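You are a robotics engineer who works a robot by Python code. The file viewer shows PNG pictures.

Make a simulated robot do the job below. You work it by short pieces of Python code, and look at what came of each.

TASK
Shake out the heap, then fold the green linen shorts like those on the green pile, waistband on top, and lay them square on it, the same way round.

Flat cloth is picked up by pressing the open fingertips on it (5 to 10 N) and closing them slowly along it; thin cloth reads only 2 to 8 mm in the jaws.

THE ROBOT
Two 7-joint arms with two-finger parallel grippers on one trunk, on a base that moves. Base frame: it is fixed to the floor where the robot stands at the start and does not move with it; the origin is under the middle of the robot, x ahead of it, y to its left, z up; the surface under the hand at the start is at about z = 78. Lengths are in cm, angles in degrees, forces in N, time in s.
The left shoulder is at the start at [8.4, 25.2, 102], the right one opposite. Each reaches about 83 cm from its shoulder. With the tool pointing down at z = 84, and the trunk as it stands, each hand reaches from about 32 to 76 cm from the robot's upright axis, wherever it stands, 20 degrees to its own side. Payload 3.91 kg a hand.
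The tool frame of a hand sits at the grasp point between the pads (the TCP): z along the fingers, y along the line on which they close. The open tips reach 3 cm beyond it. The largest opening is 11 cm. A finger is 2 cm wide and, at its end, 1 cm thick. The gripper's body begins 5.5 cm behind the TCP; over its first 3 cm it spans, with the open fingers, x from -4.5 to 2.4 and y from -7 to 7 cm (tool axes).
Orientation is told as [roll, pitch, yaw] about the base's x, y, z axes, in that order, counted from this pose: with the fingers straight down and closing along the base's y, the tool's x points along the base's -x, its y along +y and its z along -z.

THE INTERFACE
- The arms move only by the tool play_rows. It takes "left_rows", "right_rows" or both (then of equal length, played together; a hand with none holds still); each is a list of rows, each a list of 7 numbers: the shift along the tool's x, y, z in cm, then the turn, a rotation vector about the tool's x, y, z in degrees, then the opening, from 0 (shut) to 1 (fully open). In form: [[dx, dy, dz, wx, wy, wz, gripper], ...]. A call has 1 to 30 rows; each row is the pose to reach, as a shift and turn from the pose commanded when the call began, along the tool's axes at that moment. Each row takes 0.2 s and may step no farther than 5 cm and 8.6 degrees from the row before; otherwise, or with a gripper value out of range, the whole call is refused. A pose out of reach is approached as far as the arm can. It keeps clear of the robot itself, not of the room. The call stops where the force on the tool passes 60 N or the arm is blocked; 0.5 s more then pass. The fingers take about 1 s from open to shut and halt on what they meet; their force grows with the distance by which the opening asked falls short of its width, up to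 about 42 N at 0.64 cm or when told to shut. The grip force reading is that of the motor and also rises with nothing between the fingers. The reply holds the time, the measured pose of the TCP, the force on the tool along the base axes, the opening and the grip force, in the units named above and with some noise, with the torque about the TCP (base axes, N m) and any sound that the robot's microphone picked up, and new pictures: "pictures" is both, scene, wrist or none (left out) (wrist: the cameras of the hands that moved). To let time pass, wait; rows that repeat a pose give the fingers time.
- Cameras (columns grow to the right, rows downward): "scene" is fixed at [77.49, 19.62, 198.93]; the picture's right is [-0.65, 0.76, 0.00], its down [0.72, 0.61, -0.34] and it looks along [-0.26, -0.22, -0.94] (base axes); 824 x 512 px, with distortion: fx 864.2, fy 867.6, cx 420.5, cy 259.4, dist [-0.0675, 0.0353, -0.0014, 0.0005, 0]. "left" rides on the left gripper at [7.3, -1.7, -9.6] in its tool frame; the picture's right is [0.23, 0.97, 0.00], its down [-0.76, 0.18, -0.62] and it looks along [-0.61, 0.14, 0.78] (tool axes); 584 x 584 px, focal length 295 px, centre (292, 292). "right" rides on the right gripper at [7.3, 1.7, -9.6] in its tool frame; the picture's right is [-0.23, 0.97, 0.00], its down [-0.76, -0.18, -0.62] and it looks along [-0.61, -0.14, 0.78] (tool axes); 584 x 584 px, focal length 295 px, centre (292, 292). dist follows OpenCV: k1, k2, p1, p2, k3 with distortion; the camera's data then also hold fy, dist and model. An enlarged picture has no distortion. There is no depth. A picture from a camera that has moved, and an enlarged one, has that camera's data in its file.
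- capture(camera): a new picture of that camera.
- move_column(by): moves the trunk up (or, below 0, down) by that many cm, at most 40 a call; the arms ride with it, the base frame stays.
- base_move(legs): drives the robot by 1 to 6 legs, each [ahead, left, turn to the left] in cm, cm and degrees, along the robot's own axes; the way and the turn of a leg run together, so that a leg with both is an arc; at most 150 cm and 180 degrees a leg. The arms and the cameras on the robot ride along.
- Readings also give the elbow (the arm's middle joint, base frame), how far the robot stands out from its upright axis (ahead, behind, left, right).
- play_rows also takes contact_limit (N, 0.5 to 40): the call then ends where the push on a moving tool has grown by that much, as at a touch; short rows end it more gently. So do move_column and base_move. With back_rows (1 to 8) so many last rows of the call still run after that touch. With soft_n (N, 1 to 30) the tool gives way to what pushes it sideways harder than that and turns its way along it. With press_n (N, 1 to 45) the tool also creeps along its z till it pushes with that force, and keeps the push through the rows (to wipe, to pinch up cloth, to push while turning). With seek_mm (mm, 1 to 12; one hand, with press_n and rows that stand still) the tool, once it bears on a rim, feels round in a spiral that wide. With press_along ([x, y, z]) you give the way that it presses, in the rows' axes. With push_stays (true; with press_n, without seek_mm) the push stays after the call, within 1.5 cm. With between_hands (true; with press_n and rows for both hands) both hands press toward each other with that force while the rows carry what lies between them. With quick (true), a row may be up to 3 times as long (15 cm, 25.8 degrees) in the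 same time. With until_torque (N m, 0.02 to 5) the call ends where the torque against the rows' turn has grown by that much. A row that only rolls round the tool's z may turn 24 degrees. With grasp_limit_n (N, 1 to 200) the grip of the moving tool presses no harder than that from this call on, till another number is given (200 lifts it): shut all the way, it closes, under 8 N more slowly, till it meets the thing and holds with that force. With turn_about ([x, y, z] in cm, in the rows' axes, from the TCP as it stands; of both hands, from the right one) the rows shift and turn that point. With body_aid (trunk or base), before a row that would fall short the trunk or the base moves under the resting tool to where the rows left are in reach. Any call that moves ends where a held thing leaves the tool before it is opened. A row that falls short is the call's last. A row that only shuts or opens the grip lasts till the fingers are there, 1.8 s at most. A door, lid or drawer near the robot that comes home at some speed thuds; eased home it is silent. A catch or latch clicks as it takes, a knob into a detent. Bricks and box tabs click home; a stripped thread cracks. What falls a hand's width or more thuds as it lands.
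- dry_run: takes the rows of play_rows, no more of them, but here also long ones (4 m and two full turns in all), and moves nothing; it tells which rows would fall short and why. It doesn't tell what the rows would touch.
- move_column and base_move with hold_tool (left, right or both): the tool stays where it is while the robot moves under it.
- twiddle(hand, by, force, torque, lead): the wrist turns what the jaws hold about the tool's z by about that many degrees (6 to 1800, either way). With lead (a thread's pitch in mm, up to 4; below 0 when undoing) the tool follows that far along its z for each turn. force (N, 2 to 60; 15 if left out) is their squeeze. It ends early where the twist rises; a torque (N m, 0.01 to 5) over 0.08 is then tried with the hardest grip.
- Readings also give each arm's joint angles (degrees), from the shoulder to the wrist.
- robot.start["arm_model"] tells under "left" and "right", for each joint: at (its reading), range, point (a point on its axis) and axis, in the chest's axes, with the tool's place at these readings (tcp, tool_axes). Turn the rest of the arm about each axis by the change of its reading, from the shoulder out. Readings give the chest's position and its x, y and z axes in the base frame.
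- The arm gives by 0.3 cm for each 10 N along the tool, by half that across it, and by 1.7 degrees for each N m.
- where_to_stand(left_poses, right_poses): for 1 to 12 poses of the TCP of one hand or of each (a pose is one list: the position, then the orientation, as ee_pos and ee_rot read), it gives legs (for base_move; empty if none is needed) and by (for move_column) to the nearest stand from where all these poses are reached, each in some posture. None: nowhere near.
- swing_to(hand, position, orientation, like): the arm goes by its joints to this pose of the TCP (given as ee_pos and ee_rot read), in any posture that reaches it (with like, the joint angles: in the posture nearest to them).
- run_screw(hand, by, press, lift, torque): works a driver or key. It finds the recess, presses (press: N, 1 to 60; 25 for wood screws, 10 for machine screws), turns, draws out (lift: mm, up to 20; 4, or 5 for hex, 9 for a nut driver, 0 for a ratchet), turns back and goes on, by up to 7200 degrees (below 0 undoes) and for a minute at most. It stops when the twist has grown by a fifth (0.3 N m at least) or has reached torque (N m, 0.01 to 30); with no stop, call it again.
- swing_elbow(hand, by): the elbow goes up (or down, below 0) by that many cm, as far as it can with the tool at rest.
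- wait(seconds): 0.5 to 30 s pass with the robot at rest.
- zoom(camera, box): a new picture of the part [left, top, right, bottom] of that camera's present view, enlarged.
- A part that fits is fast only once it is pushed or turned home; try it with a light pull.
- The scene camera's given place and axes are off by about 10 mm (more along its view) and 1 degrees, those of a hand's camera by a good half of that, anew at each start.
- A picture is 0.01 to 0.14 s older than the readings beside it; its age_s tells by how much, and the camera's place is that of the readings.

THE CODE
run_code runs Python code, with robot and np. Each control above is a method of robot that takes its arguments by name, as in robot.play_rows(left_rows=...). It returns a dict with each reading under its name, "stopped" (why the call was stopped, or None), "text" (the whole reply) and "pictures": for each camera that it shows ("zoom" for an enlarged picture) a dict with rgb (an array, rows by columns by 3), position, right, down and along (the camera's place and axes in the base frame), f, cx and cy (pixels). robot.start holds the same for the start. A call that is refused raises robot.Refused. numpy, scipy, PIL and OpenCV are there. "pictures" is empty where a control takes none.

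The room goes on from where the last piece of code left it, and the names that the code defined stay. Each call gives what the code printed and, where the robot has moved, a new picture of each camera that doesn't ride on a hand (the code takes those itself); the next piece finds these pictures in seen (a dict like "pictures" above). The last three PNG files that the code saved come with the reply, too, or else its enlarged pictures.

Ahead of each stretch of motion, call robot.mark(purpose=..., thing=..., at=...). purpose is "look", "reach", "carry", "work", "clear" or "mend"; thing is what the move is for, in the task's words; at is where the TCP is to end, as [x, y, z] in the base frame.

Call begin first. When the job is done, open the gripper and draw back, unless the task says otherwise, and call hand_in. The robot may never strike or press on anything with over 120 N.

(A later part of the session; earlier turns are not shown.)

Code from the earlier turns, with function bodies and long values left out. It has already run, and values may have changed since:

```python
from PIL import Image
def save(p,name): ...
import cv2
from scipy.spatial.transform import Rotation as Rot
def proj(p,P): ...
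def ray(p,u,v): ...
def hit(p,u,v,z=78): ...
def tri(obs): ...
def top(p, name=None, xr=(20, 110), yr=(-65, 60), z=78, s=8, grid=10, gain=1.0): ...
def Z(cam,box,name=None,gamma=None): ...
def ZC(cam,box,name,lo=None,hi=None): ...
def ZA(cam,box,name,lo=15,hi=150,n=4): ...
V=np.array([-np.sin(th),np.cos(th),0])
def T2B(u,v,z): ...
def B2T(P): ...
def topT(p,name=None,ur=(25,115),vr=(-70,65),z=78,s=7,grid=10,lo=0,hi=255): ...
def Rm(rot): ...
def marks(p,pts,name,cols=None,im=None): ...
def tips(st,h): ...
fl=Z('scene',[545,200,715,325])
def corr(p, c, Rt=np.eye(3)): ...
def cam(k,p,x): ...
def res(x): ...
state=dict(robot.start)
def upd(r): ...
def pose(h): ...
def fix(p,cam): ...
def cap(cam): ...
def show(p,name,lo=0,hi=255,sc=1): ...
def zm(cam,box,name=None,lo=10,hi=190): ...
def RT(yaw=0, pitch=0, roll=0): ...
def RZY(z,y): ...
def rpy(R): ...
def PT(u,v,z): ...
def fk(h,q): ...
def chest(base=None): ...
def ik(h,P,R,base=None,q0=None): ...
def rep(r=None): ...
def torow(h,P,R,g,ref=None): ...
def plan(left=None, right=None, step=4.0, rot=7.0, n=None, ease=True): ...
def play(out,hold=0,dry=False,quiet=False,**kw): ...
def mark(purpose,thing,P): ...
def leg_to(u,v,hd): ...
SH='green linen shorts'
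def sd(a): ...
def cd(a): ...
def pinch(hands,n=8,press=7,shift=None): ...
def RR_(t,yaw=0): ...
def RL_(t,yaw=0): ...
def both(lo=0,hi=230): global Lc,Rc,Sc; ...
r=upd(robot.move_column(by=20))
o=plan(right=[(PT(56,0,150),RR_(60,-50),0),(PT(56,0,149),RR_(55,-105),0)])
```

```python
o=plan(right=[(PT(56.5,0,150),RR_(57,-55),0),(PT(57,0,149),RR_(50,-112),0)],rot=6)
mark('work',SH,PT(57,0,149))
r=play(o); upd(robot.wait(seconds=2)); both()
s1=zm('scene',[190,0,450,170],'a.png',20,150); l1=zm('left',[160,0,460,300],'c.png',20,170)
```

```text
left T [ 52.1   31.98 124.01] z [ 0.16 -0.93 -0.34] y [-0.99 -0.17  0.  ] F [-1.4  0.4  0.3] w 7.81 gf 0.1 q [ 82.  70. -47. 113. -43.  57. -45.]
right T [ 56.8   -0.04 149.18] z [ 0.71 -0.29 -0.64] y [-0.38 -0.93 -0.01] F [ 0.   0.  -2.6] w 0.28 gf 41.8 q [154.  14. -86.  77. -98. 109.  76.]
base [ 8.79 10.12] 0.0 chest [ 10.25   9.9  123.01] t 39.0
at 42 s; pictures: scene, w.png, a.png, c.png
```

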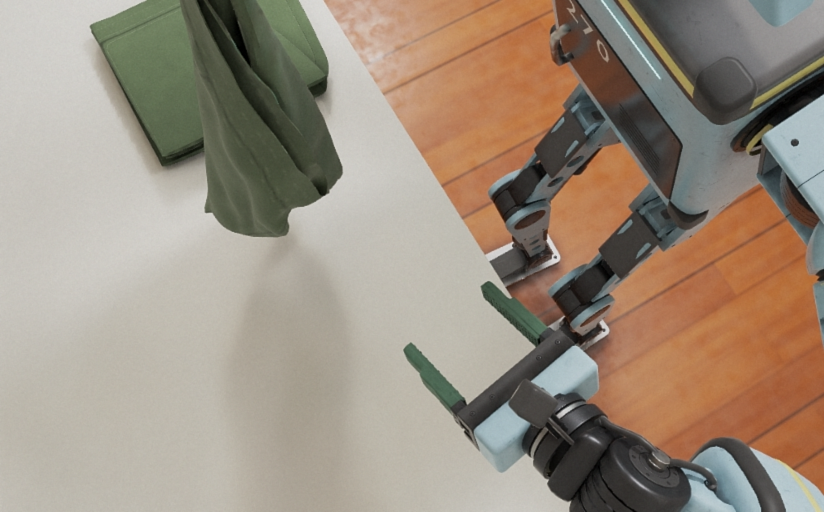

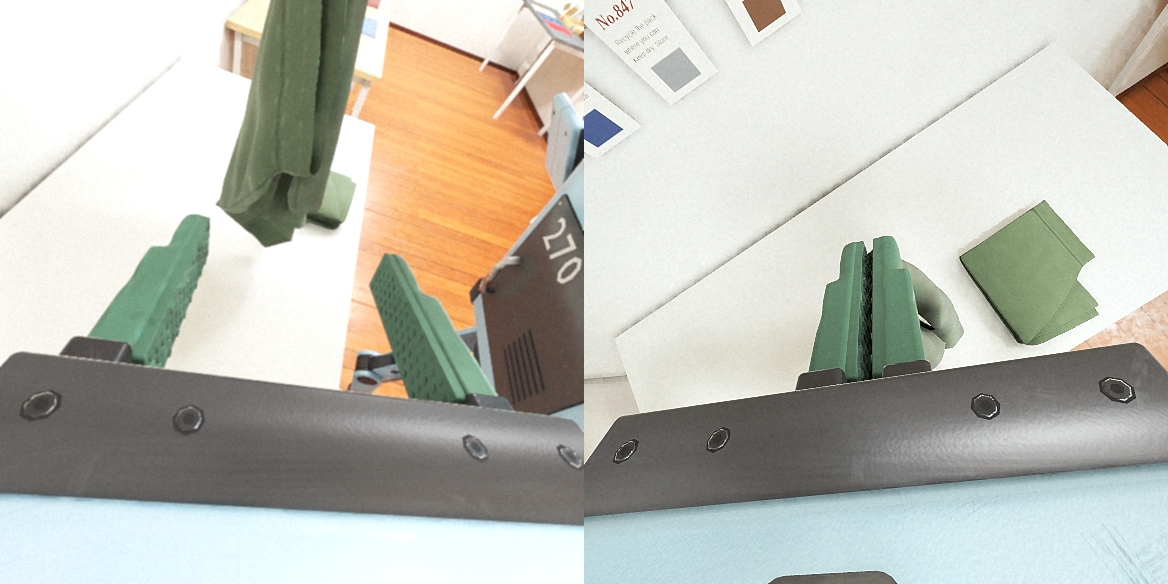

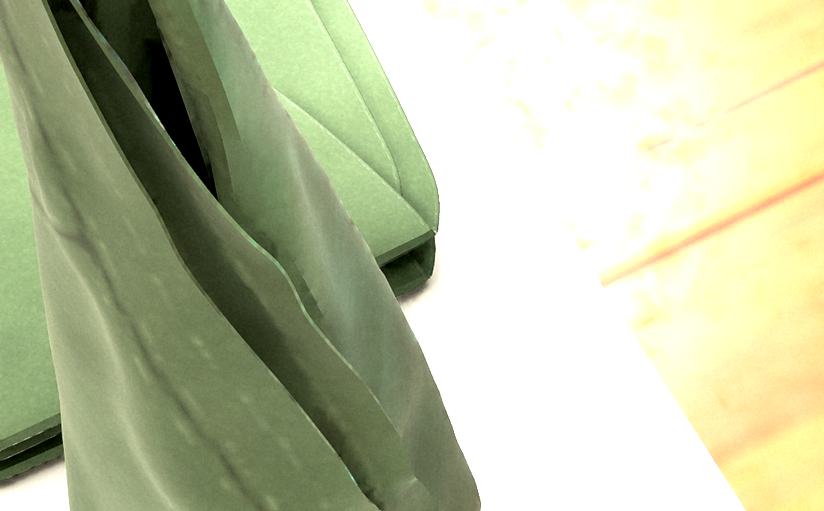

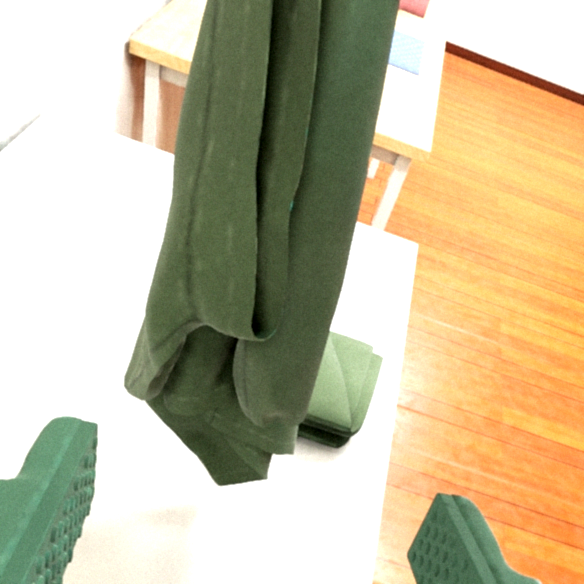

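```python
s1=zm('scene',[230,110,390,230],'a.png',20,150); l1=zm('left',[230,90,350,210],'c.png',20,150); print(state['clock'])
```

```text
41.0
at 45 s; pictures: a.png, c.png
```

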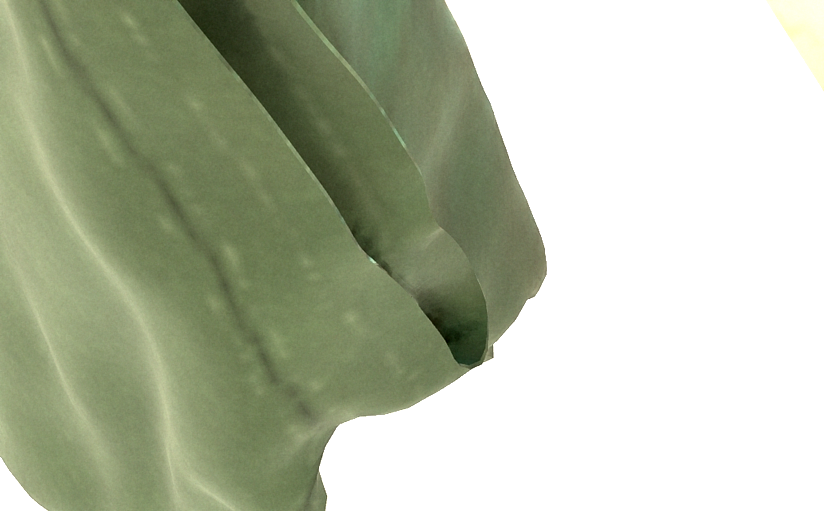

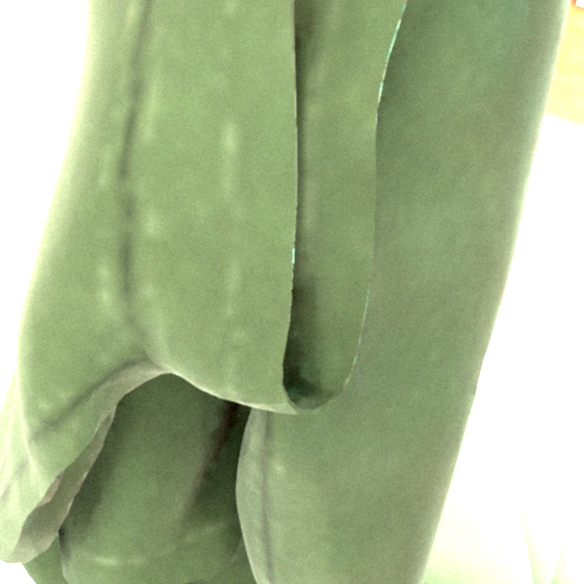

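```python
def T3(*o):
    P,e=tri(o); return B2T(P),e
print('B',T3((s1,472,366),(l1,305,411)))
print('seam',T3((s1,313,422),(l1,155,360)))
def curve_match(pa,ptsa,pb,polyb):
    # for each point in a, the best point on polyline in b
    poly=np.array(polyb,float); dense=np.concatenate([np.linspace(poly[i],poly[i+1],25) for i in range(len(poly)-1)])
    for u,v in ptsa:
        best=min((tri([(pa,u,v),(pb,*q)]) for q in dense),key=lambda t:t[1][0]); print((u,v),B2T(best[0]),best[1])
print('outer edge'); curve_match(s1,[(455,358),(415,300),(365,252),(290,145),(200,25)],l1,[(295,-100),(295,0),(297,130),(292,290),(284,385),(295,408)])
print('inner edge'); curve_match(s1,[(487,330),(470,262),(435,222),(400,138),(320,25)],l1,[(425,-100),(405,0),(378,110),(370,280),(350,380),(320,407)])
print('seamline'); curve_match(s1,[(275,378),(225,275),(160,180),(60,40)],l1,[(160,-100),(148,0),(130,120),(125,290),(135,335)])
```

```text
B (array([ 55.33,   8.19, 111.36]), [0.01, 0.01])
seam (array([ 59.42,   7.17, 110.49]), [0.06, 0.06])
outer edge
(455, 358) [ 56.62  11.39 119.79] [0.01, 0.01]
(415, 300) [ 57.24  11.01 122.7 ] [0.17, 0.17]
(365, 252) [ 57.57   9.03 121.91] [0.16, 0.16]
(290, 145) [ 57.94   5.14 120.43] [0.44, 0.44]
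(200, 25) [ 58.44   0.37 118.62] [0.73, 0.73]
inner edge
(487, 330) [ 54.61   7.83 112.16] [0.01, 0.01]
(470, 262) [ 55.32   9.9  120.89] [0.0, 0.0]
(435, 222) [ 55.46   8.31 120.25] [0.0, 0.0]
(400, 138) [ 55.54   6.78 121.76] [0.16, 0.16]
(320, 25) [ 55.76   2.46 120.17] [0.33, 0.33]
seamline
(275, 378) [ 60.27   8.79 117.56] [0.01, 0.01]
(225, 275) [ 60.45   7.24 120.37] [0.14, 0.14]
(160, 180) [ 60.93   3.79 119.04] [0.51, 0.51]
(60, 40) [ 61.74  -1.67 116.92] [1.07, 1.07]
at 45 s; pictures: none, as the robot has not moved
```

```python
RB=RL_(93,60); PB=PT(55.9,7.8,112.9); preB=PB-8*RB[:,2]
print(B2T(preB),ik('left',preB,RB),ik('left',PB,RB))
o=plan(left=[(PT(48,20,116),RL_(85,42),0.55),(preB,RB,0.5)],step=3.5)
r=play(o,dry=True)
if 'every row' in r['text']:
    mark('reach',SH,preB); play(o); both()
    Image.fromarray(cv2.resize(marks(Lc,[PT(55.33,8.19,111.36),PT(59.42,7.17,110.49)],None,im=show(Lc,None,10,200)),None,fx=1.5,fy=1.5)).save('a.png')
```

```text
[ 48.98  11.79 112.48] (0.0, array([  63.,   33.,  -77.,  141.,  -28.,  -69., -109.])) (0.0, array([  71.,   27.,  -77.,  127.,  -23.,  -63., -105.]))
9 rows; left hand would fall short: row 5, 6, 7, 8, 9 (row 5: joint 4 at its end (1 is at the shoulder); short by 1.5 cm and 4.0 degrees; another posture of the arm reaches the last pose; with body_aid the robot looks for a place from which the rows are in reach)
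at 46 s; pictures: scene
```

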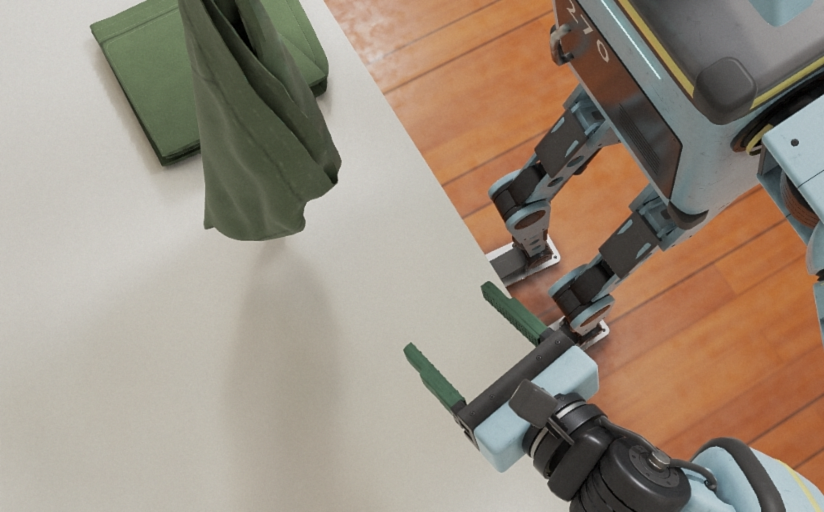

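```python
RB=RL_(92,56); preB=PB-7.5*RB[:,2]
o=plan(left=[(PT(50.5,18.5,117),RL_(82,33),0.55),(preB,RB,0.5)],step=3.5)
r=play(o,dry=True)
if 'every row' in r['text']:
    mark('reach',SH,preB); play(o); both()
    Image.fromarray(cv2.resize(marks(Lc,[PT(55.33,8.19,111.36),PT(59.42,7.17,110.49)],None,im=show(Lc,None,10,200)),None,fx=1.5,fy=1.5)).save('a.png')
```

```text
9 rows; left hand would fall short: row 9 (row 9: the arm would meet the robot's body; short by 1.0 cm and 4.0 degrees; another posture of the arm reaches the last pose; with body_aid the robot looks for a place from which the rows are in reach)
at 46 s; pictures: scene
```

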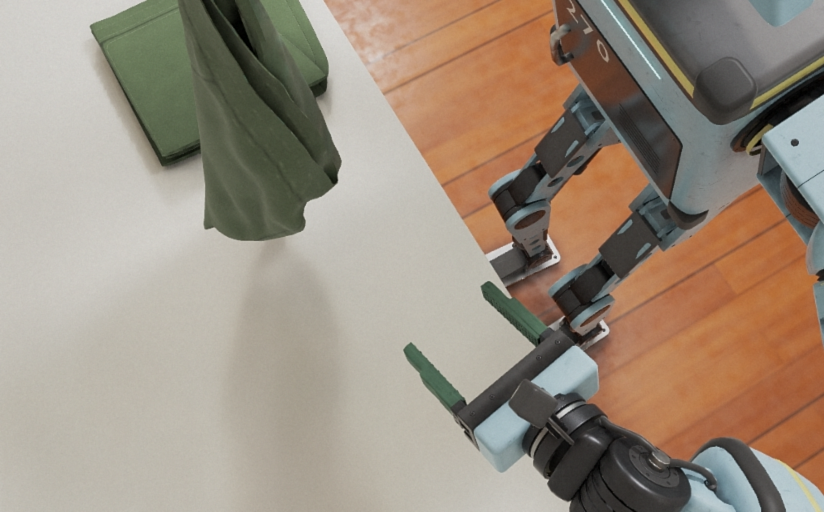

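```python
s1=zm('scene',[230,110,390,230],'a.png',20,150); l1=zm('left',[230,90,350,210],'c.png',20,150)
for t,yw,back in[(90,52,7),(85,55,7),(90,48,7),(92,56,6),(80,58,7)]:
    RB=RL_(t,yw); preB=PB-back*RB[:,2]
    o=plan(left=[(PT(50.8,18.5,117),RL_(80,32),0.55),(preB,RB,0.5),(PB,RB,0.5)],step=3.5); print(t,yw,back); play(o,dry=True)
```

```text
90 52 7
11 rows; left hand would fall short: row 9, 10, 11 (row 9: the arm would meet the robot's body; short by 0.7 cm and 1.0 degrees; another posture of the arm reaches the last pose; with body_aid the robot looks for a place from which the rows are in reach)
85 55 7
11 rows; left hand would fall short: row 8, 9, 10, 11 (row 8: joint 4, 5 at its end (1 is at the shoulder); short by 0.6 cm and 2.0 degrees; another posture of the arm reaches the last pose; with body_aid the robot looks for a place from which the rows are in reach)
90 48 7
11 rows; every row is in reach
92 56 6
11 rows; left hand would fall short: row 9, 10, 11 (row 9: the arm would meet the robot's body; short by 1.7 cm and 4.0 degrees; another posture of the arm reaches the last pose; with body_aid the robot looks for a place from which the rows are in reach)
80 58 7
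12 rows; left hand would fall short: row 9, 10, 11, 12 (row 9: joint 4, 5 at its end (1 is at the shoulder); short by 1.7 cm and 6.0 degrees; another posture of the arm reaches the last pose; with body_aid the robot looks for a place from which the rows are in reach)
at 46 s; pictures: scene, a.png, c.png
```

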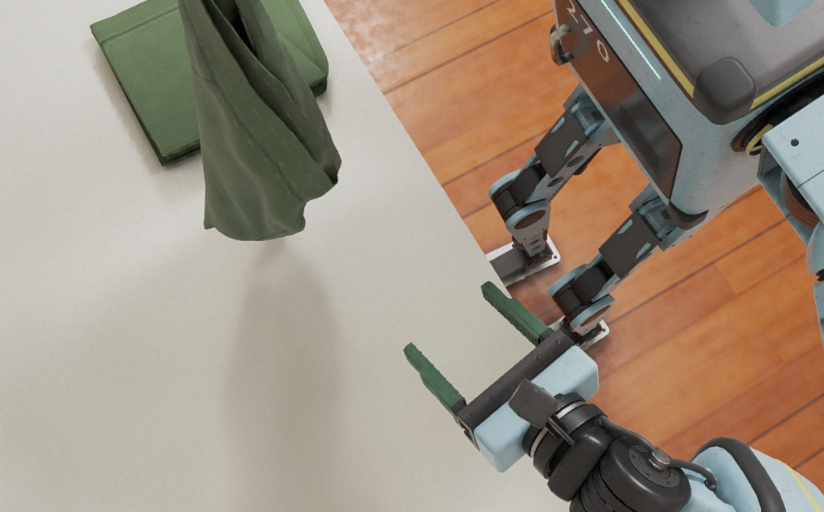

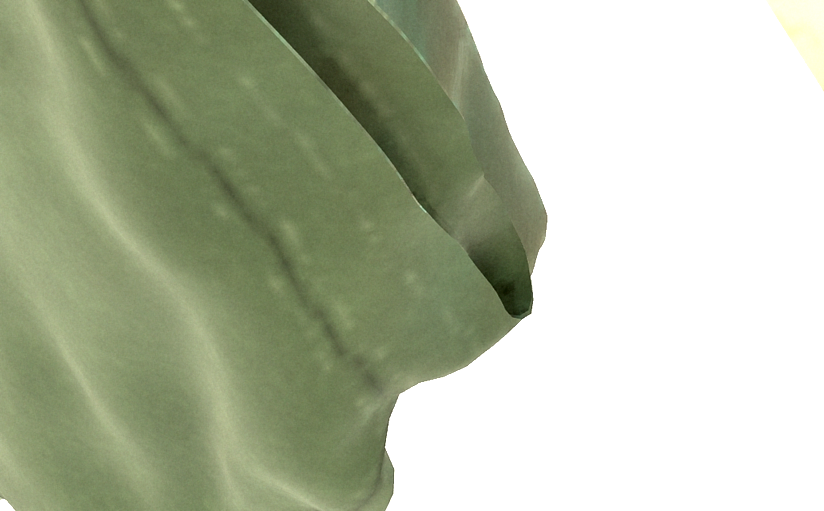

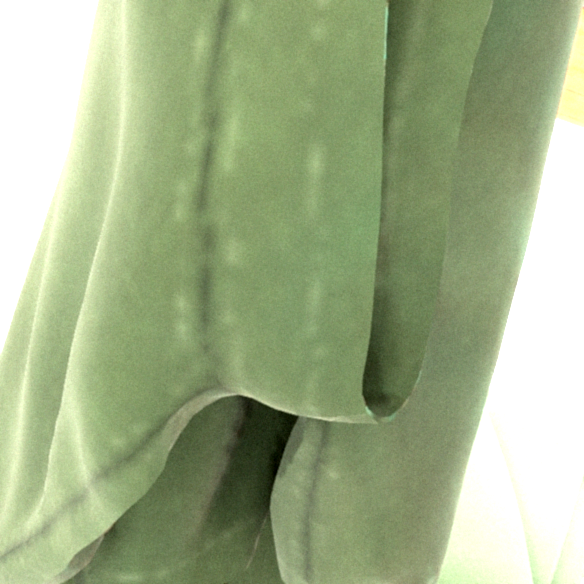

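```python
Bp,e=tri([(s1,524,317),(l1,380,421)]); Sp,e2=tri([(s1,388,392),(l1,226,385)]); print(B2T(Bp),e,B2T(Sp),e2)
RB=RL_(90,48); d=(Sp-Bp)/np.linalg.norm(Sp-Bp)
mid=Bp+1.6*d+PT(0,0,1.7)
PB=mid-1.3*RB[:,2]; preB=PB-6*RB[:,2]; print(B2T(PB),B2T(preB))
o=plan(left=[(PT(50.3,18.5,117),RL_(80,31),0.62),(preB,RB,0.58)],step=3.5)
r=play(o,dry=True)
if 'every row' in r['text']:
    mark('reach',SH,PB); play(o); both()
    Image.fromarray(cv2.resize(marks(Lc,[Bp,Sp,PB+RB@[0,3.2,2.9],PB+RB@[0,-3.2,2.9]],None,im=show(Lc,None,10,200)),None,fx=1.5,fy=1.5)).save('a.png')
```

```text
[ 53.53   7.67 111.42] [0.01, 0.01] [ 57.45   7.53 110.8 ] [0.0, 0.0]
[ 54.15   8.48 112.87] [ 49.69  12.5  112.87]
9 rows; every row is in reach
left T [ 49.73  12.52 112.95] z [ 0.75 -0.67 -0.  ] y [-0.67 -0.75 -0.  ] F [-1.3  0.3 -0.2] w 6.39 gf 0.2 q [  25.   11.  -30.  141. -164.   52.    4.]
right T [ 56.71  -0.   149.29] z [ 0.72 -0.28 -0.64] y [-0.37 -0.93 -0.01] F [ 0.3 -0.1 -3.1] w 0.28 gf 41.9 q [154.  14. -86.  77. -98. 109.  76.]
base [ 8.79 10.12] 0.0 chest [ 10.17   9.9  123.05] t 48.9
at 49 s; pictures: scene, w.png, a.png
```

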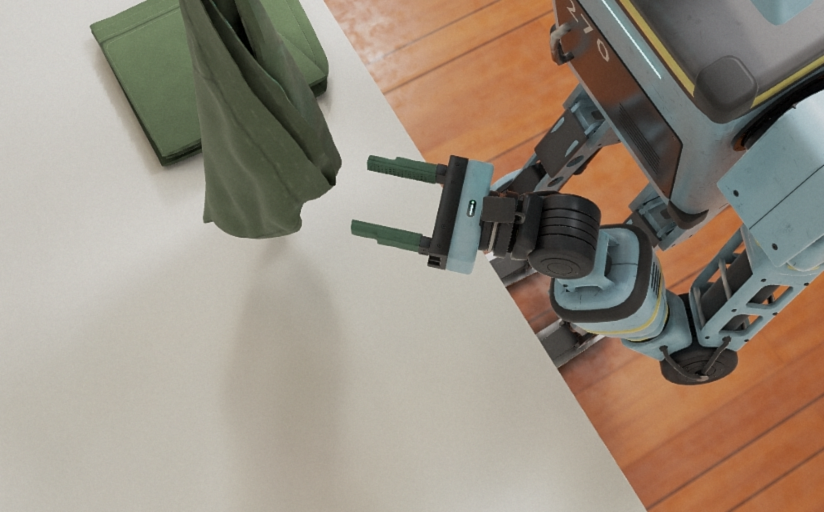

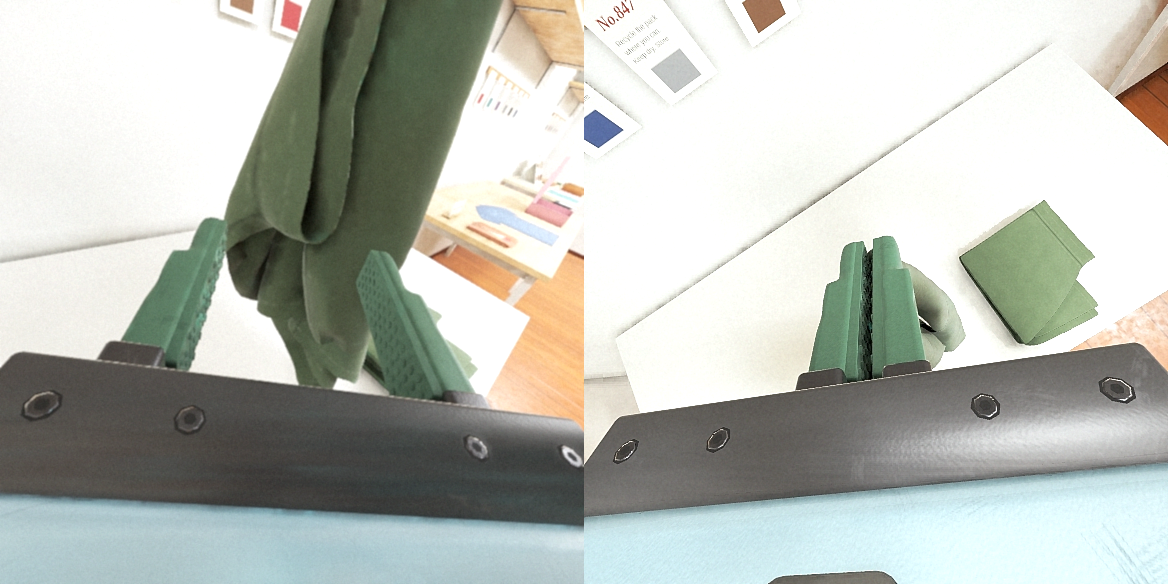

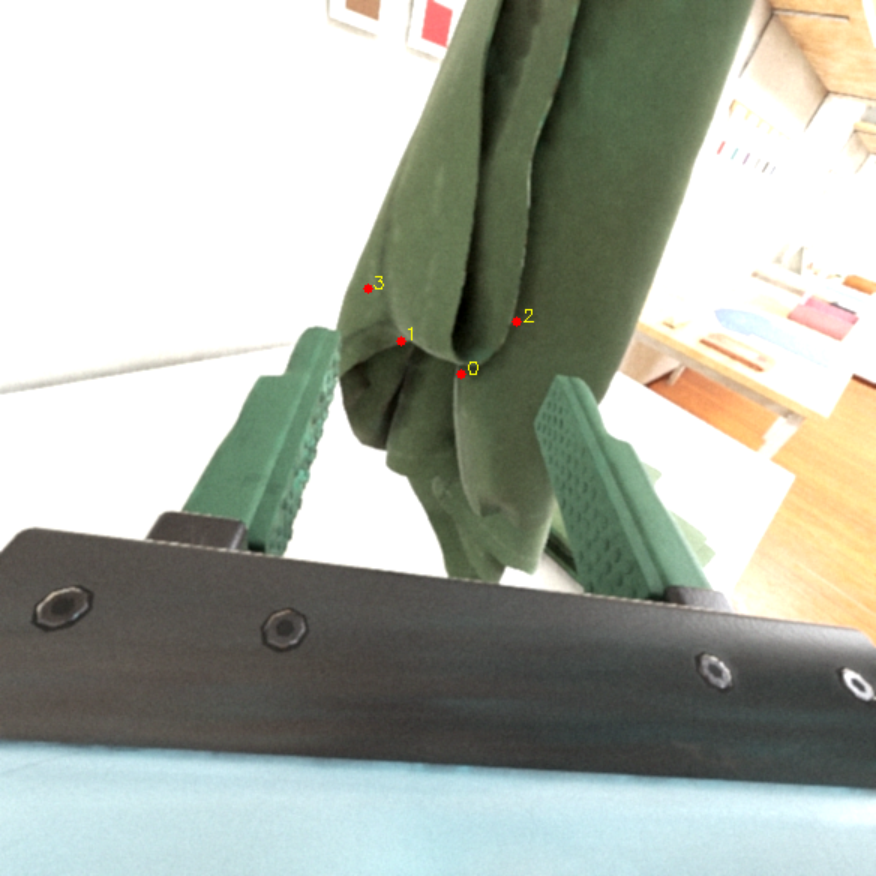

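```python
PB2=PB+RB@np.array([0.3,0.4,0.4])
o=plan(left=[(PB2,RB,0.58)],step=2.0)
r=play(o,dry=True)
if 'every row' in r['text']:
    play(o); both()
    s1=zm('scene',[250,110,430,240],'a.png',20,190)
```

```text
5 rows; every row is in reach
left T [ 54.22   7.91 113.07] z [ 0.74 -0.67 -0.  ] y [-0.67 -0.74 -0.  ] F [-1.5  0.4  0. ] w 6.39 gf 0.0 q [  30.   -1.  -30.  130. -164.   52.   -4.]
right T [ 56.79   0.01 149.18] z [ 0.71 -0.28 -0.64] y [-0.37 -0.93 -0.01] F [-0.3  0.1 -2.5] w 0.28 gf 41.9 q [154.  14. -86.  77. -98. 109.  76.]
base [ 8.79 10.12] 0.0 chest [ 10.23   9.92 122.98] t 51.9
at 52 s; pictures: scene, w.png, a.png
```

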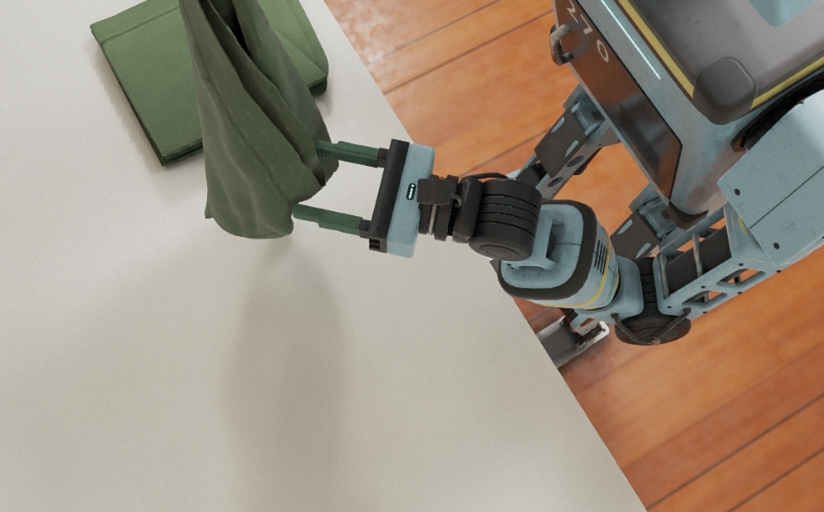

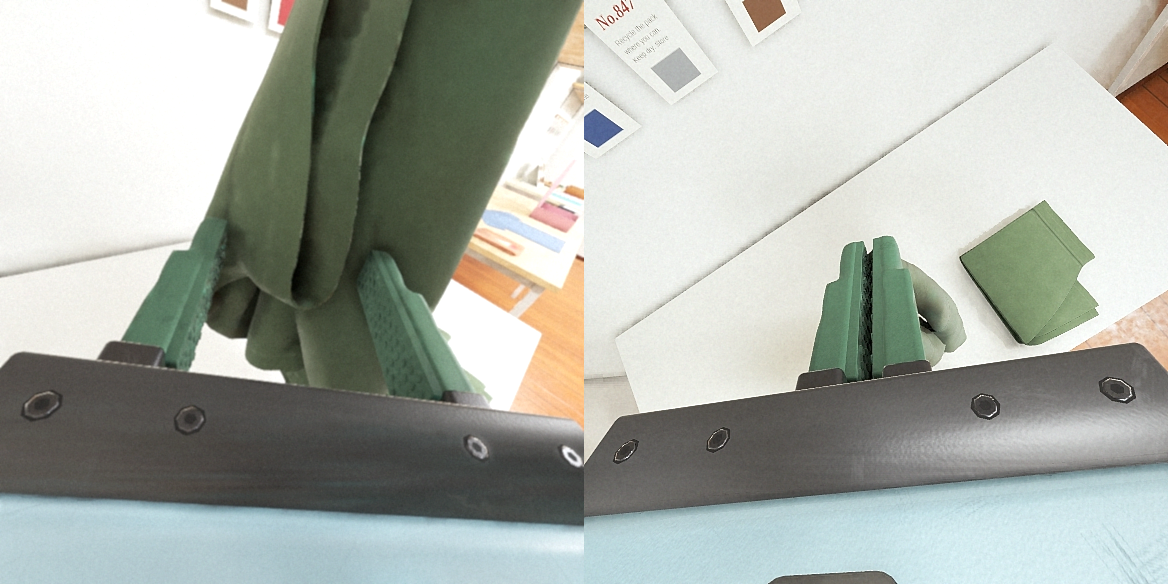

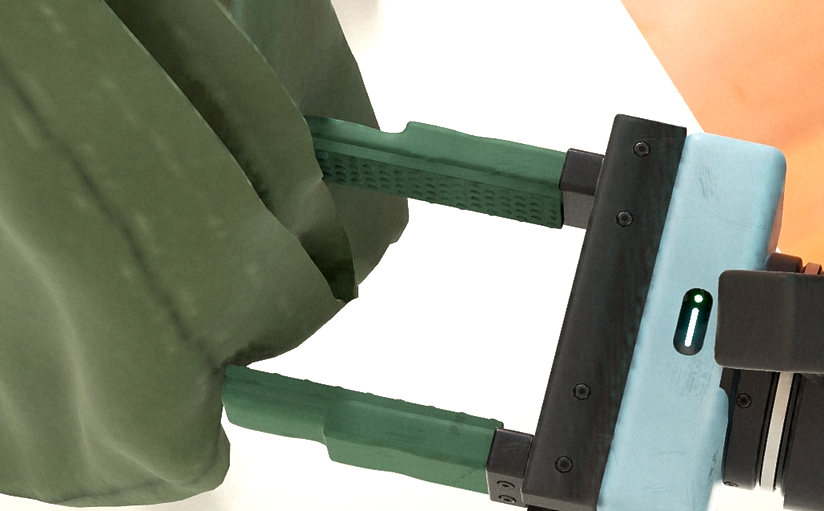

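```python
p,R=pose('left')
r=play({'left':[(p+R@np.array([0,0,0.12*(i+1)]),R,0.58*(1-(i+1)/5)) for i in range(5)]},hold=2)
both(); s1=zm('scene',[250,110,430,240],'a.png',20,190)
```

```text
left T [ 54.64   7.53 113.05] z [ 0.74 -0.67  0.  ] y [-0.67 -0.74  0.  ] F [-1.6  0.6 -0.1] w 0.53 gf 5.0 q [  30.   -1.  -30.  128. -164.   51.   -4.]
right T [ 56.79   0.01 149.17] z [ 0.71 -0.28 -0.64] y [-0.37 -0.93 -0.01] F [-0.1  0.1 -2.6] w 0.28 gf 42.0 q [154.  14. -86.  77. -98. 109.  76.]
base [ 8.79 10.12] 0.0 chest [ 10.22   9.92 122.98] t 55.9
at 56 s; pictures: scene, w.png, a.png
```

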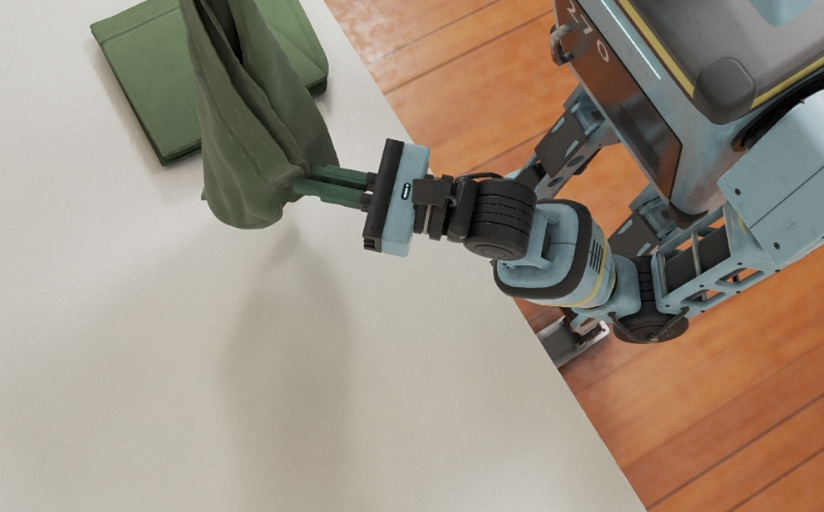

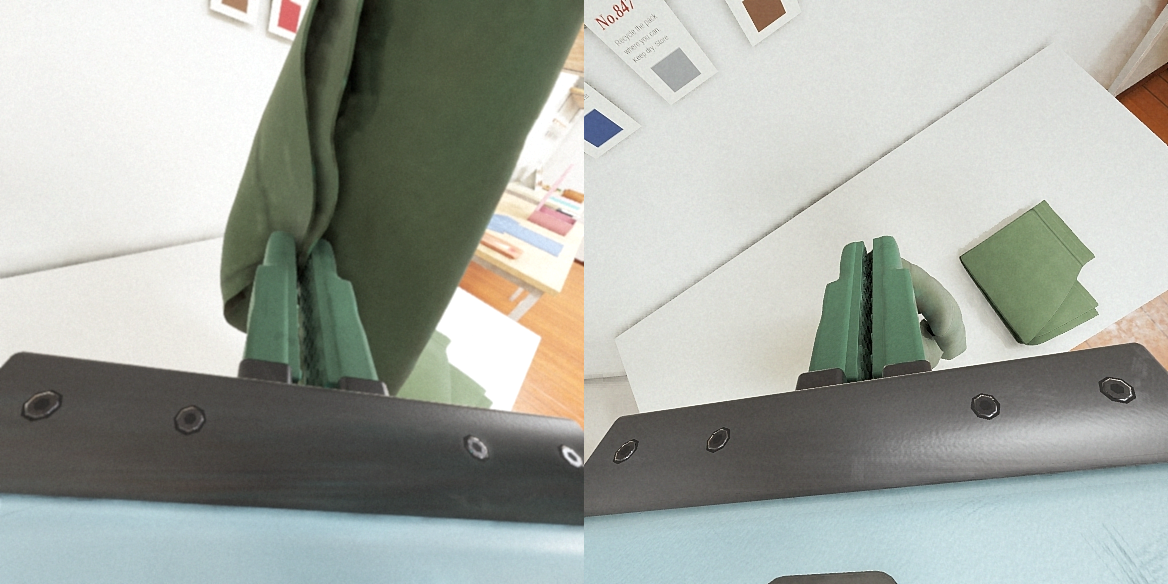

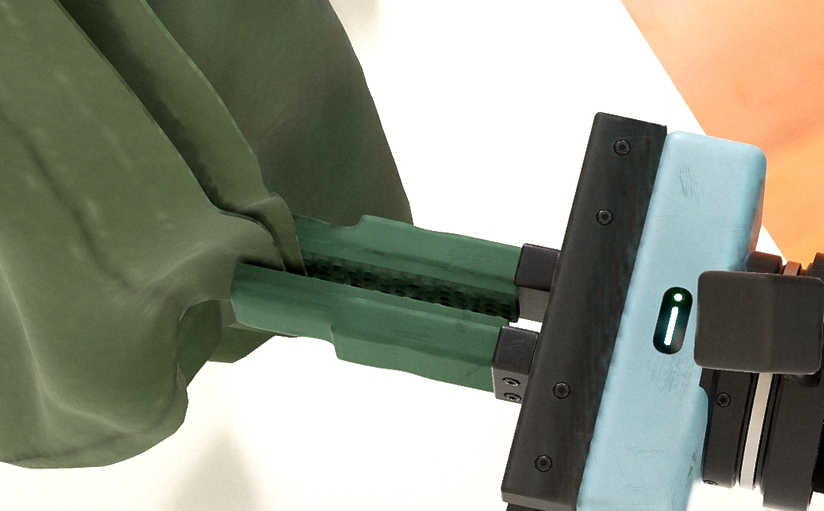

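```python
def gdist(o):
    return np.round([np.linalg.norm((a[0]+2*a[1][:,2])-(b[0]+2*b[1][:,2])) for a,b in zip(o['left'],o['right'])],1)
pl,Rl=pose('left');pr,Rr=pose('right'); print('now',np.linalg.norm(pl+2*Rl[:,2]-pr-2*Rr[:,2]))
o=plan(left=[(PT(57,18,119),RL_(72,27),0),(PT(58,26,129),RL_(52,9),0),(PT(58,29.5,138),RL_(38,0),0)],
       right=[(PT(57.5,-1,144),RR_(46,-68),0),(PT(58,-4.5,140),RR_(41,-26),0),(PT(58,-6,138),RR_(38,0),0)],step=3,rot=6)
print(gdist(o)); r=play(o,dry=True)
```

```text
now 35.53952135233223
[35.1 34.1 33.2 32.3 31.5 30.7 30.  29.5 29.  28.7 28.6 28.7 28.9 29.3 29.7 30.2 30.9 31.6 32.5 33. ]
20 rows; every row is in reach
at 59 s; pictures: scene
```

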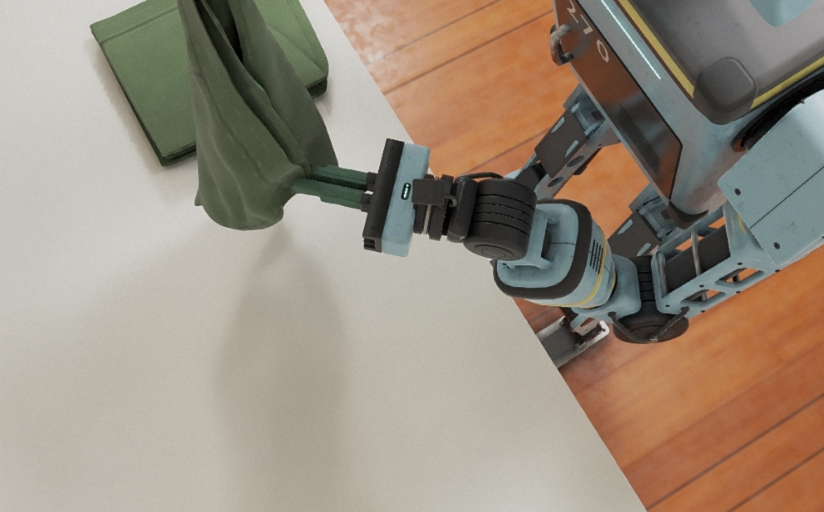

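```python
mark('work',SH,PT(58,29.5,138))
r=play(o); both()
```

```text
left T [ 58.02  29.36 138.  ] z [-0.   -0.61 -0.79] y [-1.  0.  0.] F [-0.7 -0.4 -1.3] w 0.31 gf 42.3 q [115.  32. -43.  72. -69. 112. -32.]
right T [ 57.91  -6.05 138.08] z [ 0.    0.61 -0.79] y [ 1. -0. -0.] F [-0.5  0.5 -1.1] w 0.28 gf 42.5 q [123.  34. -61.  73. -59. 101. -33.]
base [ 8.79 10.12] 0.0 chest [ 10.16   9.93 123.04] t 63.5
at 64 s; pictures: scene, w.png
```

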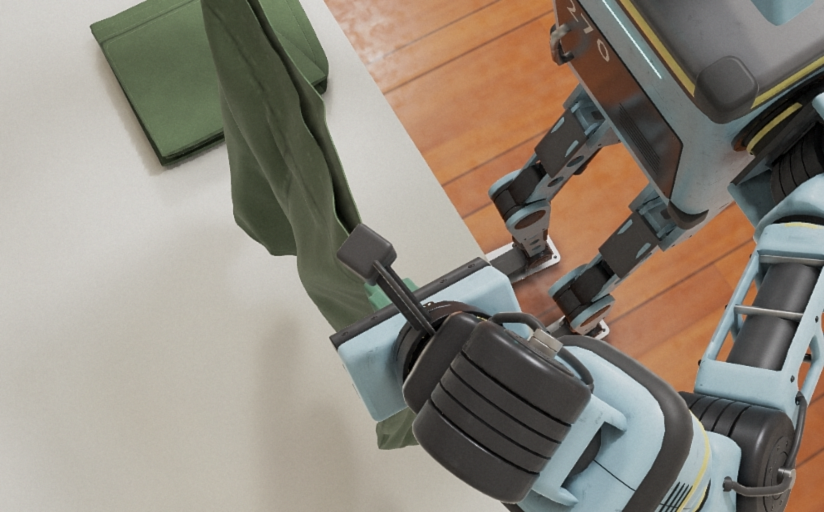

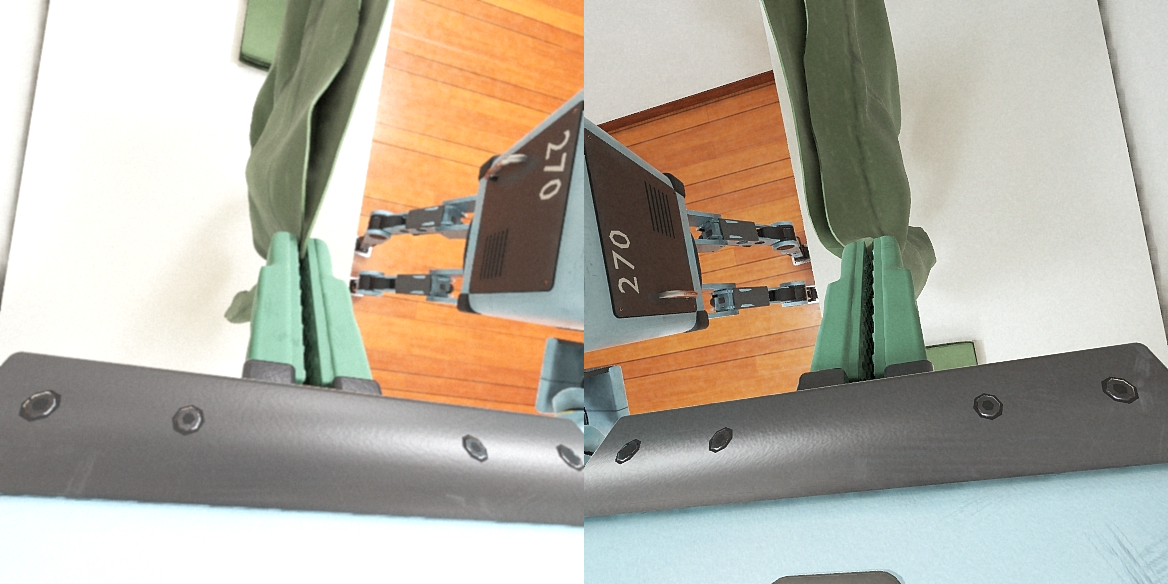

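```python
def Pit(R,p): return Rot.from_rotvec(-V*np.radians(p)).as_matrix()@R   # fingers toward +u
print('far edge',B2T(hit(Rc,520,0)),B2T(hit(Rc,568,340)),B2T(hit(Lc,36,0)),B2T(hit(Lc,0,320)))
VC=11.8; HW=17.1   # centre and half distance of the gripped points
def pair(u,z,t,p,vc=None,hw=None):
    vc=VC if vc is None else vc; hw=HW if hw is None else hw
    Rl=Pit(RL_(t),p);Rr=Pit(RR_(t),p)
    return (PT(u,vc+hw,z)-2*Rl[:,2],Rl,0.),(PT(u,vc-hw,z)-2*Rr[:,2],Rr,0.)
def pairs(seq):
    ps=[pair(*s) for s in seq]; return {'left':[a for a,b in ps],'right':[b for a,b in ps]}
shake=[(60,139,38,8),(62,145,38,18),(65,150,38,28),(68,139,38,22),(68,139,38,22),(63,150,38,30),(63,150,38,30),(68,139,38,22),(68,139,38,22),(63,150,38,30),(63,150,38,30),(67,140,38,26),(66,140,38,30),(64,146,36,38),(62,151,35,45),(62,153,35,48)]
o=pairs(shake); r=play(o,dry=True)
def chain(traj,L=48,N=16,mu=0.5,T=None,damp=0.3):
    dt=0.002; l=L/N; x=np.array([[traj[0][0],traj[0][1]-i*l] for i in range(N+1)],float); v=np.zeros_like(x)
    tt=np.arange(len(traj))*0.2; a=x[0].copy(); b=a.copy(); log=[]
    for k in range(int((tt[-1]+0.6)/dt)):
        t=k*dt; c=np.array([np.interp(t,tt,[q[0] for q in traj]),np.interp(t,tt,[q[1] for q in traj])])
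        a+=(c-a)*dt/0.08; b+=(a-b)*dt/0.08
        v[:,1]-=981*dt; v*=1-damp*dt; y=x+v*dt; y[0]=b
        for it in range(12):
            for s in(0,1):
                d=y[s+1::2]-y[s:-1:2]; n=np.linalg.norm(d,axis=1,keepdims=True); c_=d*(1-l/n)*.5
                y[s:-1:2]+=c_; y[s+1::2]-=c_; y[0]=b
        pen=np.maximum(78-y[:,1],0); y[:,1]+=pen; dx=y[:,0]-x[:,0]; y[:,0]-=np.sign(dx)*np.minimum(abs(dx),mu*pen)
        v=(y-x)/dt; x=y
        if k%50==0: log.append(x.copy())
    return log
import matplotlib; matplotlib.use('Agg'); import matplotlib.pyplot as plt
fl=[(60,134),(63,134),(72,135),(81,134),(84,127),(81,116),(75,106),(68,98),(61,92),(55,88),(50,85),(46,83),(43,81.5),(40,80.5),(38.5,80)]
lg=chain(fl); plt.figure(figsize=(9,7))
for q in lg: plt.plot(q[:,0],q[:,1],'.-',ms=2)
plt.axis('equal');plt.grid();plt.savefig('a.png'); print(np.round([q[-1] for q in lg]).tolist())
```

```text
far edge [111.13  47.29  78.  ] [107.33 -27.51  78.  ] [114.09 -21.94  78.  ] [110.59  46.34  78.  ]
16 rows; every row is in reach
Traceback (most recent call last):
  File "code33", line 27, in <module>
    import matplotlib; matplotlib.use('Agg'); import matplotlib.pyplot as plt
    ^^^^^^^^^^^^^^^^^
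ModuleNotFoundError: No module named 'matplotlib'
at 66 s; pictures: scene
```

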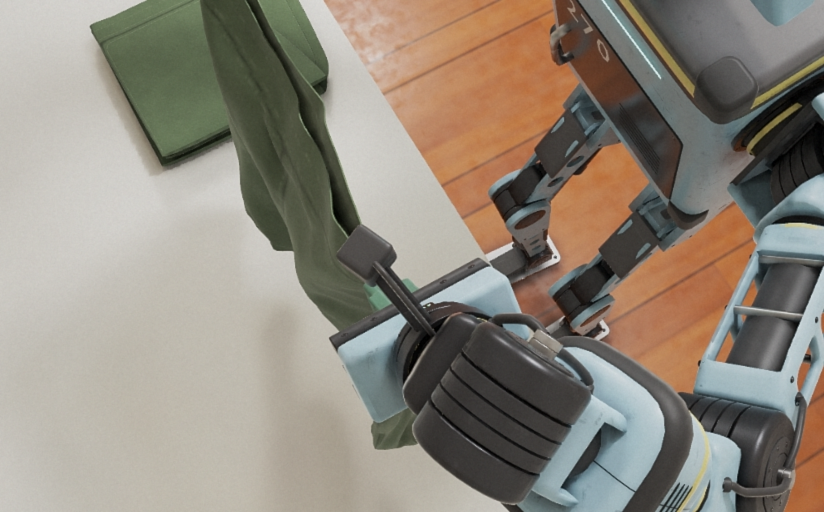

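```python
mark('work',SH,o['left'][-1][0])
t0=state['clock']; r=play(o,quick=True); both()
def drawchain(lg,name):
    im=np.full((640,800,3),255,np.uint8)
    for u in range(30,130,10): cv2.line(im,((u-25)*8,0),((u-25)*8,640),(220,220,220)); cv2.putText(im,str(u),((u-25)*8,630),0,.4,(0,0,0))
    for i,q in enumerate(lg): cv2.polylines(im,[np.int32(np.c_[(q[:,0]-25)*8,(150-q[:,1])*8])],False,(int(255*i/len(lg)),0,int(255-255*i/len(lg))),1,cv2.LINE_AA)
    Image.fromarray(im).save(name)
fl=[(60,134),(63,134),(72,135),(81,134),(84,127),(81,116),(75,106),(68,98),(61,92),(55,88),(50,85),(46,83),(43,81.5),(40,80.5),(38.5,80)]
lg=chain(fl); drawchain(lg,'a.png'); print(np.round([q[-1] for q in lg]).tolist())
```

```text
left T [ 60.77  30.1  154.19] z [ 0.61 -0.57 -0.55] y [-0.67 -0.   -0.74] F [-1.2 -0.3 -1.7] w 0.31 gf 41.8 q [136.  34. -53.  68. -84.  90. -59.]
right T [ 60.74  -6.57 154.03] z [ 0.61  0.58 -0.55] y [ 0.67 -0.    0.74] F [-0.5  0.8 -1.6] w 0.28 gf 42.1 q [138.  32. -59.  69. -81.  86. -56.]
base [ 8.79 10.12] 0.0 chest [ 10.27   9.9  122.93] t 70.8
[[60.0, 86.0], [60.0, 86.0], [60.0, 86.0], [60.0, 86.0], [60.0, 87.0], [61.0, 87.0], [64.0, 88.0], [69.0, 87.0], [77.0, 84.0], [87.0, 81.0], [94.0, 78.0], [97.0, 79.0], [98.0, 78.0], [96.0, 78.0], [95.0, 78.0], [95.0, 78.0], [95.0, 78.0], [95.0, 78.0], [95.0, 78.0], [95.0, 78.0], [94.0, 78.0], [91.0, 78.0], [88.0, 78.0], [88.0, 78.0], [87.0, 78.0], [85.0, 78.0], [84.0, 78.0], [82.0, 78.0], [81.0, 78.0], [81.0, 78.0], [80.0, 78.0], [80.0, 78.0], [80.0, 78.0], [80.0, 78.0]]
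at 71 s; pictures: scene, w.png, a.png
```

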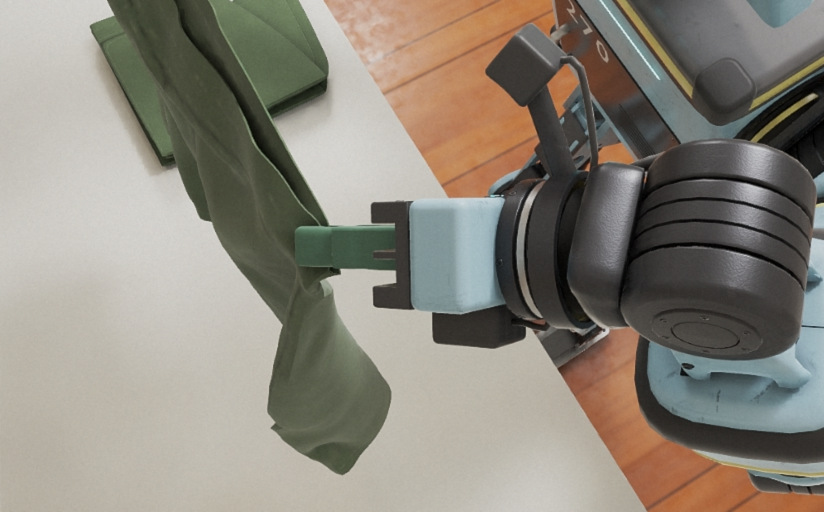

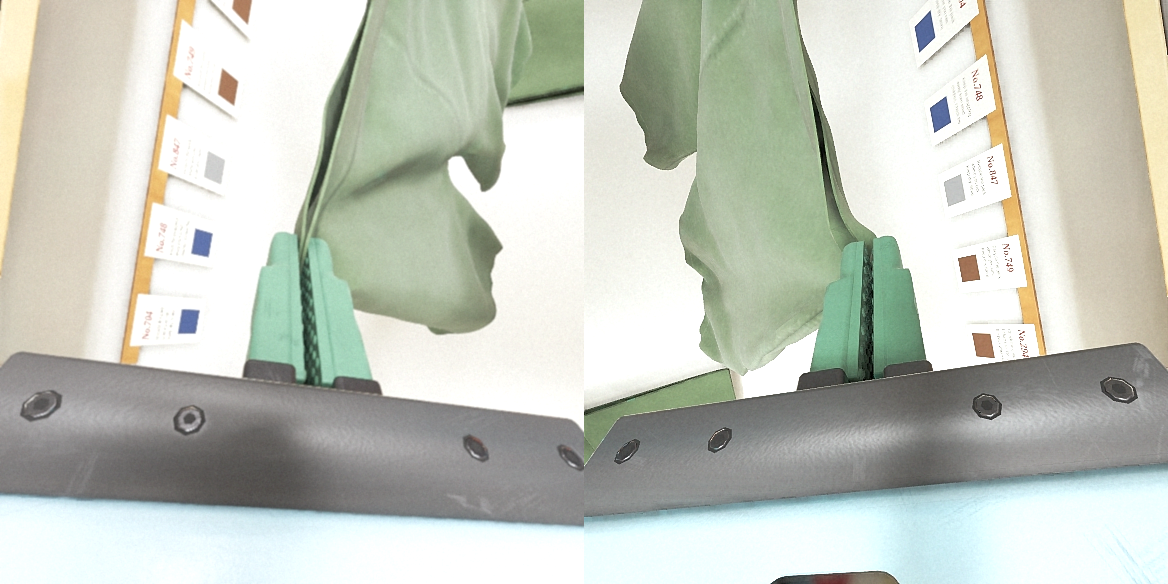

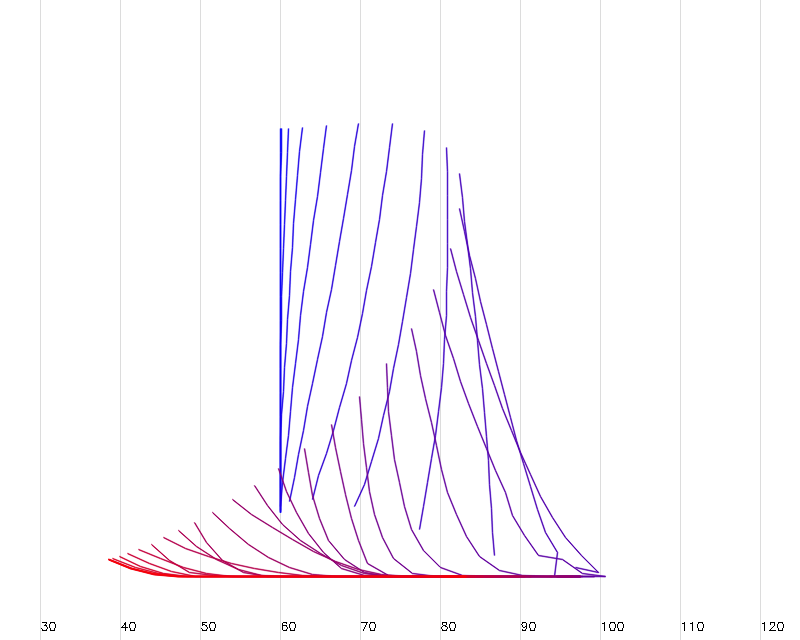

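```python
mark('carry',SH,pose('left')[0]-[0,0,19.5])
r=upd(robot.move_column(by=-19.5)); rep(r)
fl=[(62,133.5),(65,133.5),(71,133.5),(78,133.5),(84,133),(87.5,130),(87,125),(84,119),(79,112),(73,105),(67,99),(61,94),(55.5,89.5),(50.5,86),(46.5,83.5),(43,81.7),(40.5,80.5),(39,80)]
lg=chain(fl,damp=0.6); drawchain(lg,'a.png'); print(np.round([q[-1] for q in lg]).tolist())
both()
```

```text
left T [ 60.65  30.08 134.8 ] z [ 0.61 -0.57 -0.55] y [-0.67 -0.   -0.74] F [-1.5 -0.6 -1.7] w 0.31 gf 42.2 q [152.  35. -44.  78. -86.  97. -51.]
right T [ 60.68  -6.47 134.65] z [ 0.61  0.58 -0.55] y [ 0.67 -0.    0.74] F [-0.4  0.8 -1.4] w 0.28 gf 41.9 q [153.  32. -47.  79. -87.  94. -48.]
base [ 8.79 10.12] 0.0 chest [ 15.63   9.9  103.5 ] t 73.7
[[62.0, 85.0], [62.0, 85.0], [62.0, 85.0], [62.0, 86.0], [62.0, 86.0], [63.0, 86.0], [66.0, 86.0], [70.0, 86.0], [76.0, 85.0], [82.0, 85.0], [88.0, 84.0], [93.0, 83.0], [96.0, 81.0], [97.0, 79.0], [96.0, 78.0], [95.0, 78.0], [95.0, 78.0], [95.0, 78.0], [95.0, 78.0], [95.0, 78.0], [95.0, 78.0], [95.0, 78.0], [95.0, 78.0], [95.0, 78.0], [95.0, 78.0], [95.0, 78.0], [95.0, 78.0], [95.0, 78.0], [95.0, 78.0], [95.0, 78.0], [93.0, 78.0], [91.0, 78.0], [90.0, 78.0], [89.0, 78.0], [88.0, 78.0], [87.0, 78.0], [87.0, 78.0], [87.0, 78.0], [87.0, 78.0], [87.0, 78.0]]
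at 74 s; pictures: scene, a.png, w.png
```

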